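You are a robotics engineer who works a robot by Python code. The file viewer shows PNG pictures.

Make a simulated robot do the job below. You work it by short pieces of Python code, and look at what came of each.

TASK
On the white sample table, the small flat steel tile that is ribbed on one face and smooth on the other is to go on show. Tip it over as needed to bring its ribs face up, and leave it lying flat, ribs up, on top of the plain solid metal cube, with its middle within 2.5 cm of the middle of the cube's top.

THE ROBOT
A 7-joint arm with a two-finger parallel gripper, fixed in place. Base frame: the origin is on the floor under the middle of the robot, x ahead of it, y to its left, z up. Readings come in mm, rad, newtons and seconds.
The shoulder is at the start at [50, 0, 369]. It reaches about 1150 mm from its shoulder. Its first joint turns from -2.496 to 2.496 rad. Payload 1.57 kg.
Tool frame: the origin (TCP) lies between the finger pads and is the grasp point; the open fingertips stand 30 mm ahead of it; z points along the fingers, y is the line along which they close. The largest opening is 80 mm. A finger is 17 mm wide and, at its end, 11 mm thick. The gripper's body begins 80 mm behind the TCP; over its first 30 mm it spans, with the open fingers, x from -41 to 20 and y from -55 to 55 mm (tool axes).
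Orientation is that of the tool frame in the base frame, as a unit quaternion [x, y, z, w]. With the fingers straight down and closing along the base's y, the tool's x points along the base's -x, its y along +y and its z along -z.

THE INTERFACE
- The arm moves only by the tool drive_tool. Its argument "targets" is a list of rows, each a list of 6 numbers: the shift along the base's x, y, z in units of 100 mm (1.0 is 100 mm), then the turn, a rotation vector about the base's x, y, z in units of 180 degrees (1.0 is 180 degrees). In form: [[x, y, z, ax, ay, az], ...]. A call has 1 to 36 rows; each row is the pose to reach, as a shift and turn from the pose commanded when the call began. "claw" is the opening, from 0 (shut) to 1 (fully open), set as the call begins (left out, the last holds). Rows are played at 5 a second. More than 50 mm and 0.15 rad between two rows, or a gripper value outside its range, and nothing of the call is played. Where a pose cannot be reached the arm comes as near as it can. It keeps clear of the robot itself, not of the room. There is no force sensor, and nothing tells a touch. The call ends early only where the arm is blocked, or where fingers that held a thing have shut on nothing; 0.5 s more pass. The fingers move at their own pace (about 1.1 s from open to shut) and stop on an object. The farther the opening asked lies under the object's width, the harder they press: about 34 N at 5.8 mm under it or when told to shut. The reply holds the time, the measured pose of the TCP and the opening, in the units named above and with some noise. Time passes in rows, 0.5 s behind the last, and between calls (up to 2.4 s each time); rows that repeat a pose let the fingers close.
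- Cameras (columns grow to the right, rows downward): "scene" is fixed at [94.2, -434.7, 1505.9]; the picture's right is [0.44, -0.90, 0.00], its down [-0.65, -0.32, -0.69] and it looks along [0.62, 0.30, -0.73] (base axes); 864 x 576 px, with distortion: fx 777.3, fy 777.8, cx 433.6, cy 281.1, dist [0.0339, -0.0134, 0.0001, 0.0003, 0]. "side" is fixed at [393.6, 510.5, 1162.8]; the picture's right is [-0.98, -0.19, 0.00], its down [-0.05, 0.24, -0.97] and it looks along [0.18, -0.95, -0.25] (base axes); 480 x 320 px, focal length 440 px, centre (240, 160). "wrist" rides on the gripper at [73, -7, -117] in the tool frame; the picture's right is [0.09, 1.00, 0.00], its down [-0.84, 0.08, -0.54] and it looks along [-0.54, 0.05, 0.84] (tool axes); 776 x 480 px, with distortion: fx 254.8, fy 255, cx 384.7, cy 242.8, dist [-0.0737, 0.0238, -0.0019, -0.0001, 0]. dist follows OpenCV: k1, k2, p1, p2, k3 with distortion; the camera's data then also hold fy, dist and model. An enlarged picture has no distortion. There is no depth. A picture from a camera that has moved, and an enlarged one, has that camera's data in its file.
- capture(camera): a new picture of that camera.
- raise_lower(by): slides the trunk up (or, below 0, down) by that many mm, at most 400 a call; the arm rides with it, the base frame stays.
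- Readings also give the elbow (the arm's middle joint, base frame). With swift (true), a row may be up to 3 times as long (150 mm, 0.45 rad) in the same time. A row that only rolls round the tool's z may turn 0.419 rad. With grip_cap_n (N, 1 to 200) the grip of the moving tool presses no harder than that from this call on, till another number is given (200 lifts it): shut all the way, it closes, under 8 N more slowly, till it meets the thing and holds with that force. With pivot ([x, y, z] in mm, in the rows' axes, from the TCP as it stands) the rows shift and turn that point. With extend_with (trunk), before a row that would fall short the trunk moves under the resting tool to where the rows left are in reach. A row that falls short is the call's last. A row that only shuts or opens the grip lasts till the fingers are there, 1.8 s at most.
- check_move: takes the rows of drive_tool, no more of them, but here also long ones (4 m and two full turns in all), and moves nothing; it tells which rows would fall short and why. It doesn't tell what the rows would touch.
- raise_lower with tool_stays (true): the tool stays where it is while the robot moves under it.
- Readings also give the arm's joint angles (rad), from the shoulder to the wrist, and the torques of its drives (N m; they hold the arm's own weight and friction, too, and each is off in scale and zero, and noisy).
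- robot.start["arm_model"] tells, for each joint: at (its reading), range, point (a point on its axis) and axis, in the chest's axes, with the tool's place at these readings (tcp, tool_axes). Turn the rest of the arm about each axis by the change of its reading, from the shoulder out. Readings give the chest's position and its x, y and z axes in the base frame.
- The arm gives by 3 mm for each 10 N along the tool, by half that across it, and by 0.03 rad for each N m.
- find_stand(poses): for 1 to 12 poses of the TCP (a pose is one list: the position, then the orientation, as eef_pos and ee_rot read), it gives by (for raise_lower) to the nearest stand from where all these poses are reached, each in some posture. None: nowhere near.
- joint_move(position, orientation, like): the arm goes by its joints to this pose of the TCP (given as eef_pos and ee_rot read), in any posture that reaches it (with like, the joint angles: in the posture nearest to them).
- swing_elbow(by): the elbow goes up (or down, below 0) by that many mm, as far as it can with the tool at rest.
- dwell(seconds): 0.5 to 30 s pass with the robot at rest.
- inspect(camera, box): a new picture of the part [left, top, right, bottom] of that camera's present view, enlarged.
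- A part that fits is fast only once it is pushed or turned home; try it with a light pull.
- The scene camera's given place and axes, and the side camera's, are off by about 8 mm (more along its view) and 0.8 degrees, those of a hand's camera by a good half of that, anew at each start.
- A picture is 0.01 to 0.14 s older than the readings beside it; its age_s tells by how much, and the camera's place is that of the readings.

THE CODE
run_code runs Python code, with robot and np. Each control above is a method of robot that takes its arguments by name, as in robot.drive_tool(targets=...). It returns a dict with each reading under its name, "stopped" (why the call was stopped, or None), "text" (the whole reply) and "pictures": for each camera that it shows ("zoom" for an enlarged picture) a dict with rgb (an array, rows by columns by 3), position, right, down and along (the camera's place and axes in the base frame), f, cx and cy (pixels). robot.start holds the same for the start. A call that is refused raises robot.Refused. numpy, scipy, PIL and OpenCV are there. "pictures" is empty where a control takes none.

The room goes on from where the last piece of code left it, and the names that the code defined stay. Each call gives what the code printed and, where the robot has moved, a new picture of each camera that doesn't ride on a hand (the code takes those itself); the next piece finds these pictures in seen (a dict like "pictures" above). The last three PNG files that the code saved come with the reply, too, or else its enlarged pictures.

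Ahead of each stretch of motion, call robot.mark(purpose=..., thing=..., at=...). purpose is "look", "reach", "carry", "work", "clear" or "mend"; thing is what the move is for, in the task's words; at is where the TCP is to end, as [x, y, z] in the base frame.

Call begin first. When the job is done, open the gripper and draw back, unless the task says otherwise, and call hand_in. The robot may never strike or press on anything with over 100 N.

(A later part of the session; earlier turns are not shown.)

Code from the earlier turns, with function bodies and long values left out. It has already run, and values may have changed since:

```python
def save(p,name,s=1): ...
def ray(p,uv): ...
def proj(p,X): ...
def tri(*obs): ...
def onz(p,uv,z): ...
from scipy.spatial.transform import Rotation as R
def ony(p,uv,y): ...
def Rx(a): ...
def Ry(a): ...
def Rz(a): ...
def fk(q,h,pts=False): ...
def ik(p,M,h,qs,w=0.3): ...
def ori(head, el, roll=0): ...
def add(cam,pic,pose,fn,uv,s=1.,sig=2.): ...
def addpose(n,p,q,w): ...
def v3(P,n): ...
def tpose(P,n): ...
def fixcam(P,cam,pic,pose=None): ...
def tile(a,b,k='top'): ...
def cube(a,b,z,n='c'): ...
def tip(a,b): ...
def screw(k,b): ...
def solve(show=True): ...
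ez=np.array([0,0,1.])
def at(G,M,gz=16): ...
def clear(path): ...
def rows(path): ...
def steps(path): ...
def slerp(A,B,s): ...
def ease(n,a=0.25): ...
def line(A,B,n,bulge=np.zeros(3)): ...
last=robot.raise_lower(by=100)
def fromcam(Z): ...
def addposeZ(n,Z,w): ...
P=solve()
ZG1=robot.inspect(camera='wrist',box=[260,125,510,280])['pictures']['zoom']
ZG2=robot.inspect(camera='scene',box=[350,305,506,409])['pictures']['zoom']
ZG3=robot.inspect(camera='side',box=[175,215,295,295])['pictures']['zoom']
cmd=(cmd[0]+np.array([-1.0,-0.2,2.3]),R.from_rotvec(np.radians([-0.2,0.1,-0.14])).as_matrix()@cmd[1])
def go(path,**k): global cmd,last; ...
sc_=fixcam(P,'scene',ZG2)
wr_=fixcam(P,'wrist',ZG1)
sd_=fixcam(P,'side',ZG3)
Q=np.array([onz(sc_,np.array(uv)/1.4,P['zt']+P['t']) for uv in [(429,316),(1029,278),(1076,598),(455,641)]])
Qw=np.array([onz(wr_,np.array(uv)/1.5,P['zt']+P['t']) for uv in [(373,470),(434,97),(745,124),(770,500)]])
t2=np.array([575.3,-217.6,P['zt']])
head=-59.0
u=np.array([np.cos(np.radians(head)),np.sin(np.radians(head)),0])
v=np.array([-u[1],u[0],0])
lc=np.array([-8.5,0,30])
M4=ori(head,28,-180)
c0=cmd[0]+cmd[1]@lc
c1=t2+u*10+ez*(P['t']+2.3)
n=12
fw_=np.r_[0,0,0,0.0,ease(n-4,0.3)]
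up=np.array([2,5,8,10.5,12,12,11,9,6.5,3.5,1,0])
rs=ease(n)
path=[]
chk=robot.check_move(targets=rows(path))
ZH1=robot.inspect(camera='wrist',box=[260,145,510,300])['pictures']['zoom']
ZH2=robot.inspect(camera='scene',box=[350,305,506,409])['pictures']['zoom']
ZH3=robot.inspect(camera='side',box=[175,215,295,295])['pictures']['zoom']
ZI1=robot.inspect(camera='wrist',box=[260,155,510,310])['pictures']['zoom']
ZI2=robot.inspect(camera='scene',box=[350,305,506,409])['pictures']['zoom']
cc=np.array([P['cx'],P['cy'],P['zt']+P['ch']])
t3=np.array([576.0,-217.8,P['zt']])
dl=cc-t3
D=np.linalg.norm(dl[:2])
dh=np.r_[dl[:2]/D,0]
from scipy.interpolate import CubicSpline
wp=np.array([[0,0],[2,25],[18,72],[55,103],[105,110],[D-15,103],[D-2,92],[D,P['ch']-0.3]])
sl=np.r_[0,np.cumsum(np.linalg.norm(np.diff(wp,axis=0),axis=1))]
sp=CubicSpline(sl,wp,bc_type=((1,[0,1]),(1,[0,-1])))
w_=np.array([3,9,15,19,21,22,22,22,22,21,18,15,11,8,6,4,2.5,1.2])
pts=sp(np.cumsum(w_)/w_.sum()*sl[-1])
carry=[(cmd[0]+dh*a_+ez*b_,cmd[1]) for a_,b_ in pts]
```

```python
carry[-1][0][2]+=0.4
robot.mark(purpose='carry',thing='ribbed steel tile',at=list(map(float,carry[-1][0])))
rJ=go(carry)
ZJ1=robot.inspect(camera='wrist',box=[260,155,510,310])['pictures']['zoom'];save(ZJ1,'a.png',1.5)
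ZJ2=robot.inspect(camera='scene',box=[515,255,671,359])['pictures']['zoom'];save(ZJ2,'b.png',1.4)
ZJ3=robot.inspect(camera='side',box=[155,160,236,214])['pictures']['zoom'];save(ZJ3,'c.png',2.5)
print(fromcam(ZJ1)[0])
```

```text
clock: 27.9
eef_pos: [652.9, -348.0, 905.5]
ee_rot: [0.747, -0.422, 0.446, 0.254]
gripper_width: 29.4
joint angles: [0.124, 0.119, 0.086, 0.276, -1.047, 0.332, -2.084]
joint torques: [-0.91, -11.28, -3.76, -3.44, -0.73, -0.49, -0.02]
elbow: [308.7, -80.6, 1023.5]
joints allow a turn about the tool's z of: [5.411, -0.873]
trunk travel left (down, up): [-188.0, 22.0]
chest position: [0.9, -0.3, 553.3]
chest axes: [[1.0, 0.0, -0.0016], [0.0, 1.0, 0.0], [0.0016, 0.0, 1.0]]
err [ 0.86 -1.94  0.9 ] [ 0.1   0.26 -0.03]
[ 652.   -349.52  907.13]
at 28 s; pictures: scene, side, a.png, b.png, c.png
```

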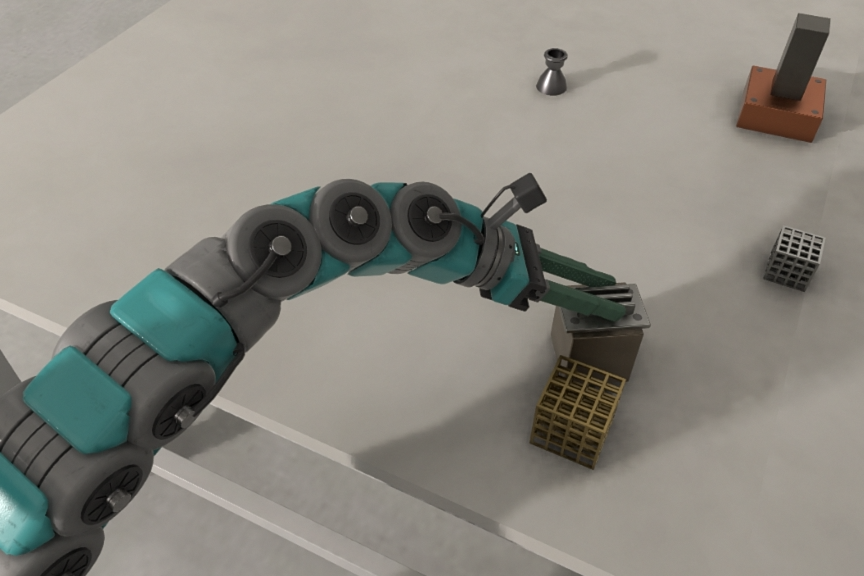

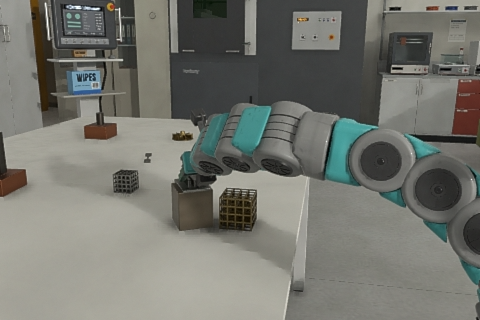

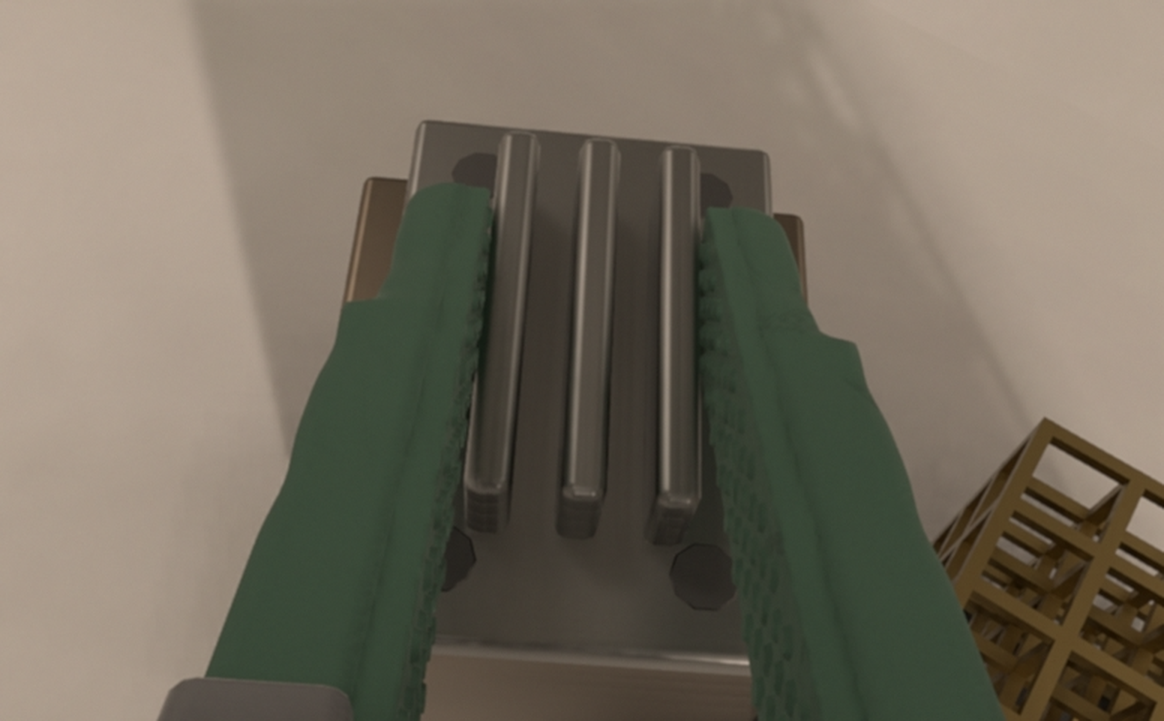

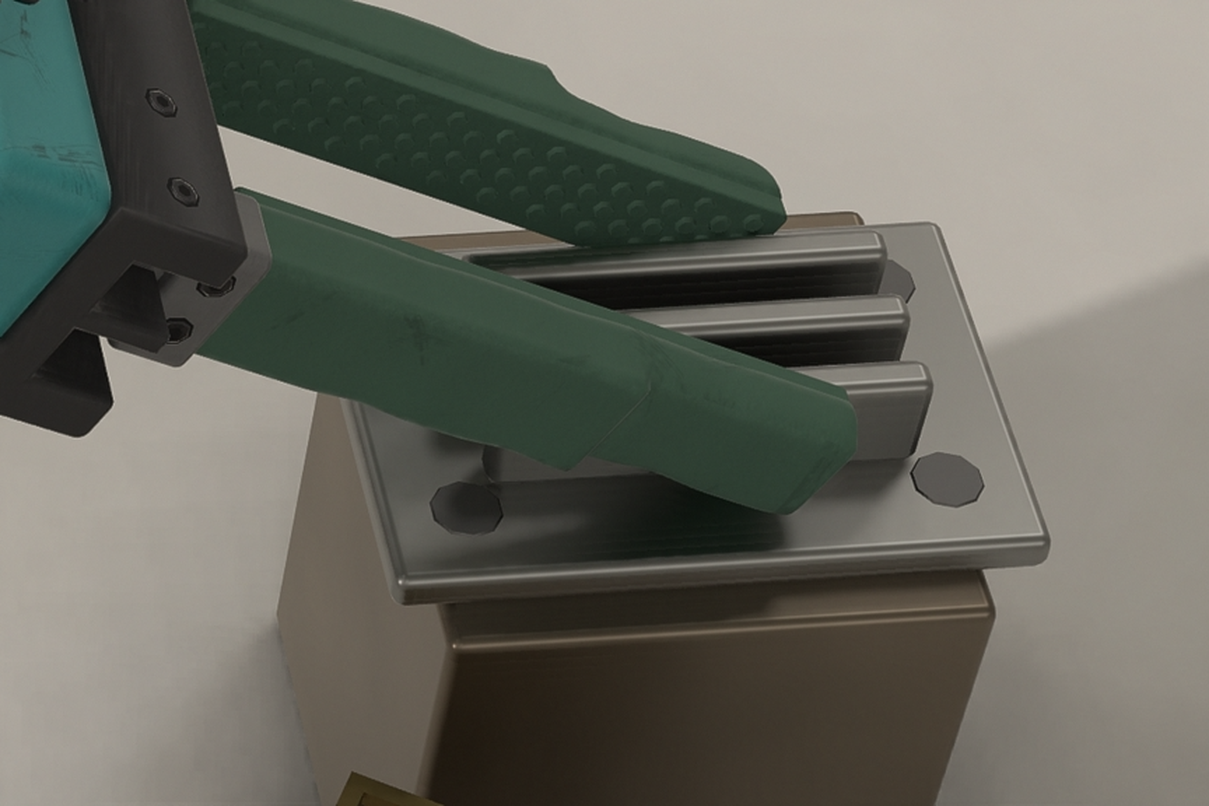

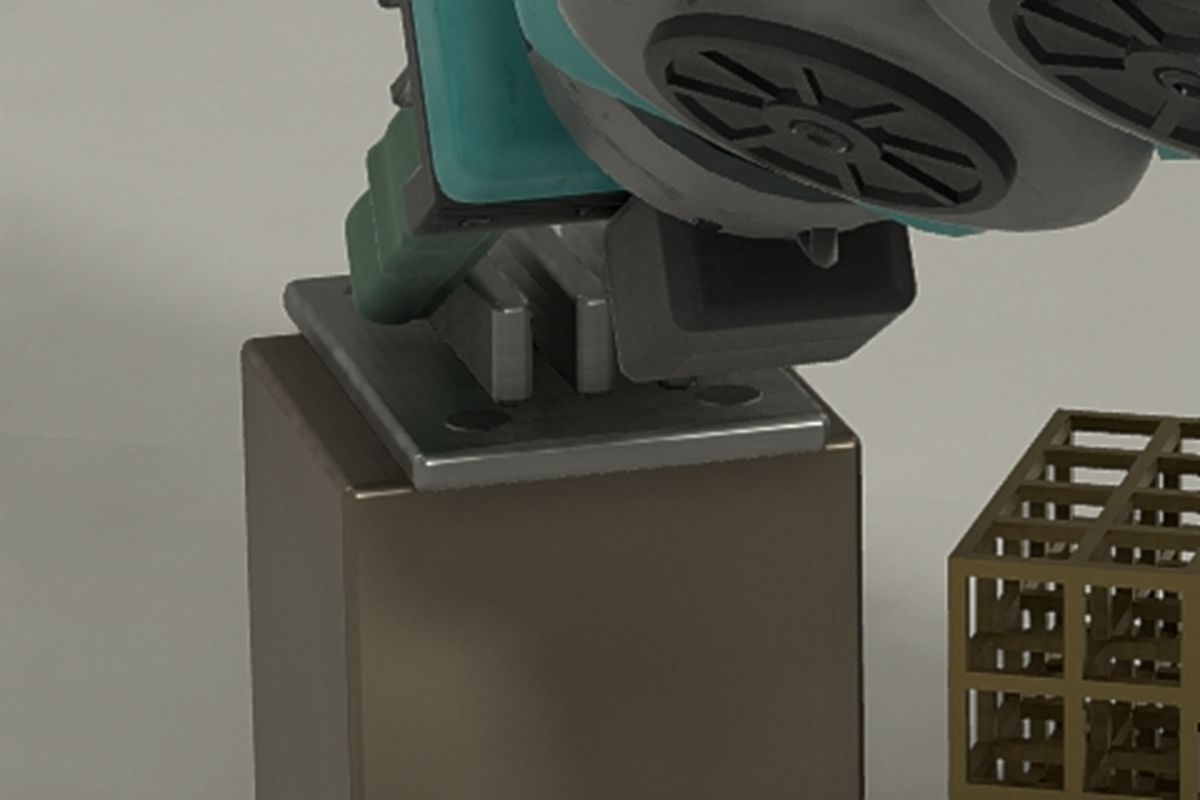

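```python
sc_=fixcam(P,'scene',ZJ2);sd_=fixcam(P,'side',ZJ3);wr_=fixcam(P,'wrist',ZJ1)
print('tile bottom near',tri((sc_,(396/1.4,607/1.4)),(sd_,(830/2.5,447/2.5))))
print('tile top near',tri((sc_,(400/1.4,585/1.4)),(sd_,(829/2.5,417/2.5))))
print('tile top far',tri((sc_,(938/1.4,221/1.4)),(sd_,(284/2.5,282/2.5))))
print('cube near',tri((sc_,(453/1.4,650/1.4)),(sd_,(862/2.5,440/2.5))),'far',tri((sc_,(860/1.4,210/1.4)),(sd_,(241/2.5,341/2.5))),cc)
```

```text
tile bottom near (array([ 611.09, -335.2 ,  876.47]), [0.1, 0.1])
tile top near (array([ 611.19, -335.11,  880.9 ]), [0.0, 0.0])
tile top far (array([ 706.67, -380.38,  881.02]), [0.1, 0.1])
cube near (array([ 608.84, -344.17,  874.82]), [0.0, 0.0]) far (array([ 709.68, -369.4 ,  875.  ]), [0.0, 0.0]) [ 659.18 -356.97  875.34]
at 28 s; pictures: none, as the robot has not moved
```

```python
go([(cmd[0]-ez*1.4,cmd[1])])
end=cmd[0]-u*85+ez*65
robot.mark(purpose='clear',thing='ribbed steel tile',at=list(map(float,end)))
go([cmd],claw=0.7)
rK=go(line(cmd,(end,cmd[1]),8,ez*8),claw=1)
ZK1=robot.inspect(camera='wrist',box=[290,90,480,207])['pictures']['zoom'];save(ZK1,'a.png',1.5)
ZK2=robot.inspect(camera='scene',box=[515,255,671,359])['pictures']['zoom'];save(ZK2,'b.png',1.4)
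ZK3=robot.inspect(camera='side',box=[155,160,236,214])['pictures']['zoom'];save(ZK3,'c.png',2.5)
```

```text
clock: 28.2
eef_pos: [652.9, -347.9, 905.4]
ee_rot: [0.748, -0.422, 0.445, 0.253]
gripper_width: 29.4
joint angles: [0.122, 0.119, 0.087, 0.276, -1.045, 0.333, -2.084]
joint torques: [-1.08, -4.83, -1.67, 3.35, -0.28, 0.01, -0.11]
elbow: [308.7, -80.6, 1023.5]
joints allow a turn about the tool's z of: [5.411, -0.873]
trunk travel left (down, up): [-188.0, 22.0]
chest position: [0.6, -0.2, 553.4]
chest axes: [[1.0, -0.0002, -0.001], [0.0002, 1.0, -0.0002], [0.001, 0.0002, 1.0]]
err [ 0.86 -1.84  2.2 ] [0.26 0.35 0.04]
clock: 29.2
eef_pos: [652.6, -348.0, 902.5]
ee_rot: [0.747, -0.422, 0.446, 0.254]
gripper_width: 55.6
joint angles: [0.127, 0.119, 0.084, 0.279, -1.049, 0.33, -2.072]
joint torques: [0.19, -8.74, -2.05, 0.01, -0.85, 0.68, -0.01]
elbow: [309.8, -82.0, 1024.0]
joints allow a turn about the tool's z of: [5.411, -0.873]
trunk travel left (down, up): [-188.0, 22.0]
chest position: [0.8, -0.1, 553.2]
chest axes: [[1.0, 0.0001, -0.0013], [-0.0001, 1.0, -0.0003], [0.0013, 0.0003, 1.0]]
err [ 0.56 -1.94 -0.7 ] [ 0.1   0.26 -0.03]
clock: 31.3
eef_pos: [608.5, -274.6, 967.6]
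ee_rot: [0.746, -0.422, 0.447, 0.255]
gripper_width: 79.6
joint angles: [0.033, 0.073, 0.044, 0.276, -0.981, 0.393, -2.114]
joint torques: [-0.19, -11.81, -2.43, -5.68, -1.38, -0.42, -0.03]
elbow: [256.8, -33.6, 1055.8]
joints allow a turn about the tool's z of: [5.411, -0.873]
trunk travel left (down, up): [-188.0, 22.0]
chest position: [0.7, 0.0, 553.2]
chest axes: [[1.0, 0.0, -0.0013], [0.0, 1.0, -0.0005], [0.0013, 0.0005, 1.0]]
err [ 0.24 -1.4  -0.6 ] [-0.06  0.18 -0.1 ]
at 31 s; pictures: scene, side, a.png, b.png, c.png
```

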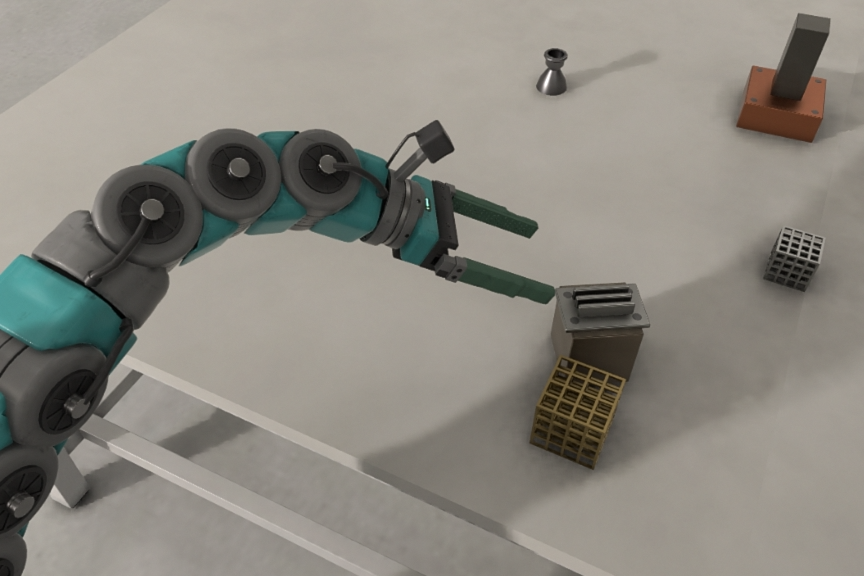

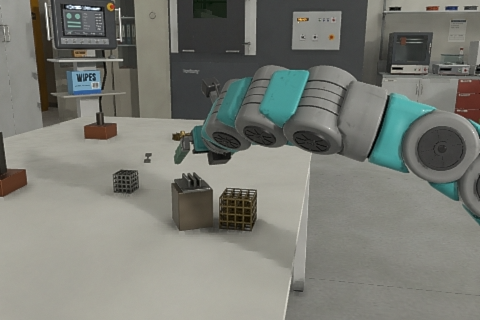

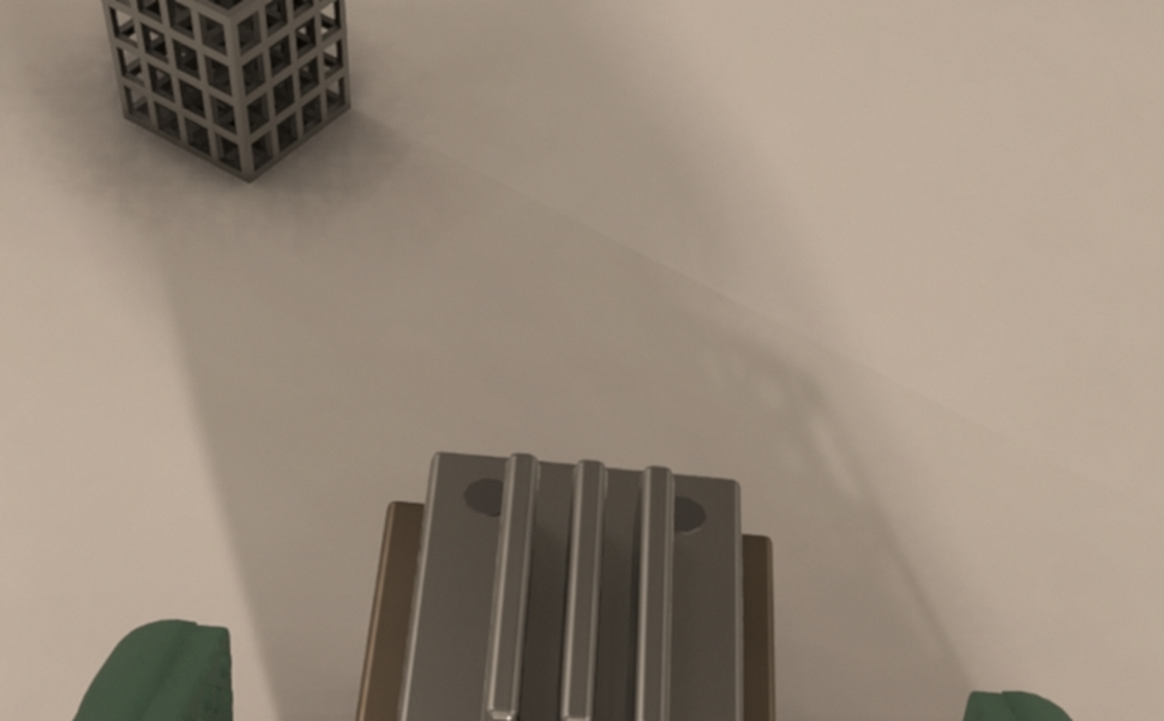

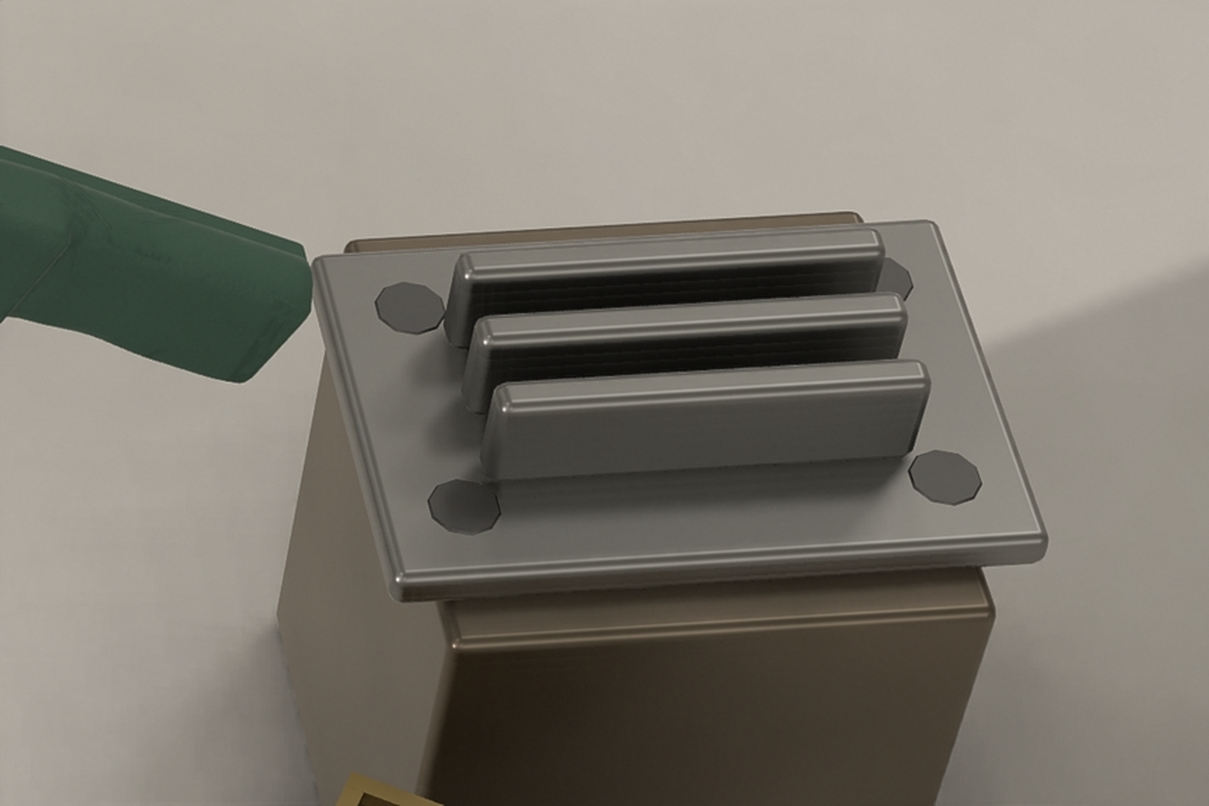

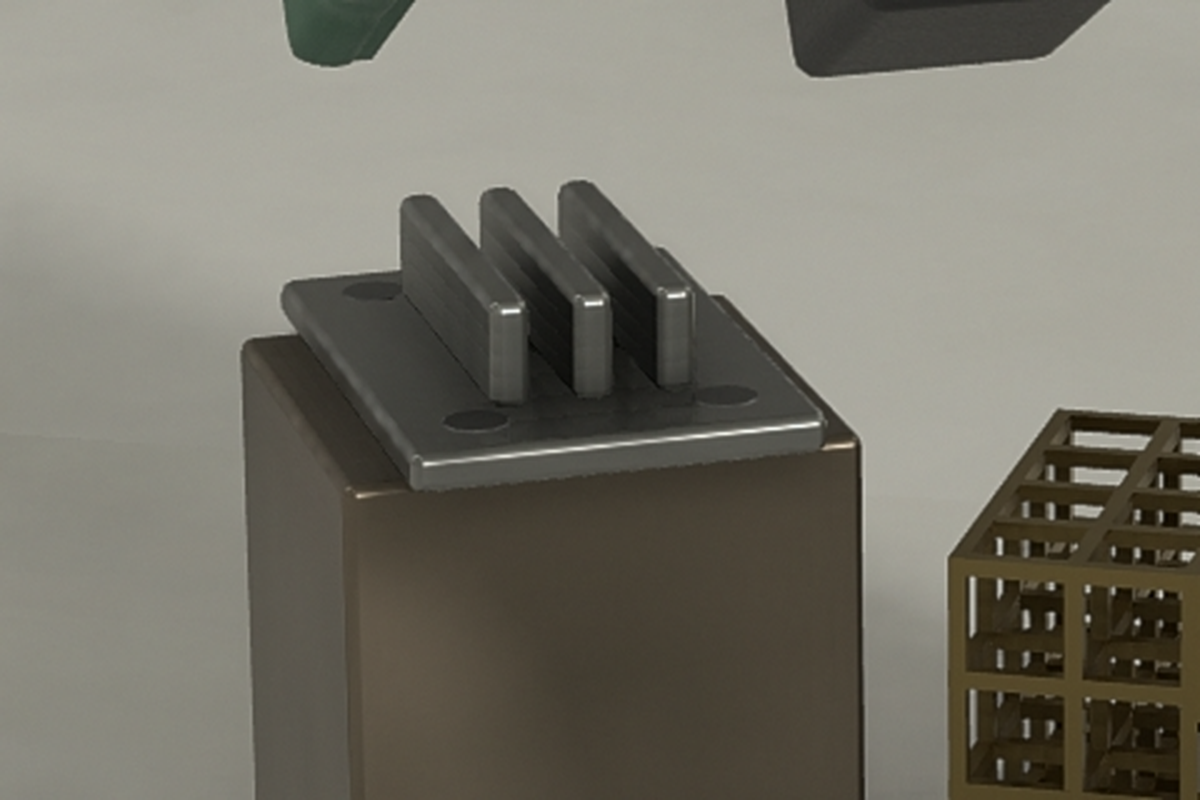

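```python
sc_=fixcam(P,'scene',ZK2);sd_=fixcam(P,'side',ZK3)
Q=np.array([tri((sc_,np.array(a_)/1.4),(sd_,np.array(b_)/2.5))[0] for a_,b_ in [((311,258),(412,462)),((936,219),(283,283)),((1048,536),(666,247)),((397,582),(825,418))]])
print(Q,Q.mean(0)-cc)
```

```text
[[ 661.59 -304.25  880.57]
 [ 706.78 -380.03  881.03]
 [ 656.57 -409.69  881.53]
 [ 611.59 -334.57  880.86]] [-0.04 -0.16  5.65]
at 31 s; pictures: none, as the robot has not moved
```

Request:
hand_in()

```text
Handed in.
```

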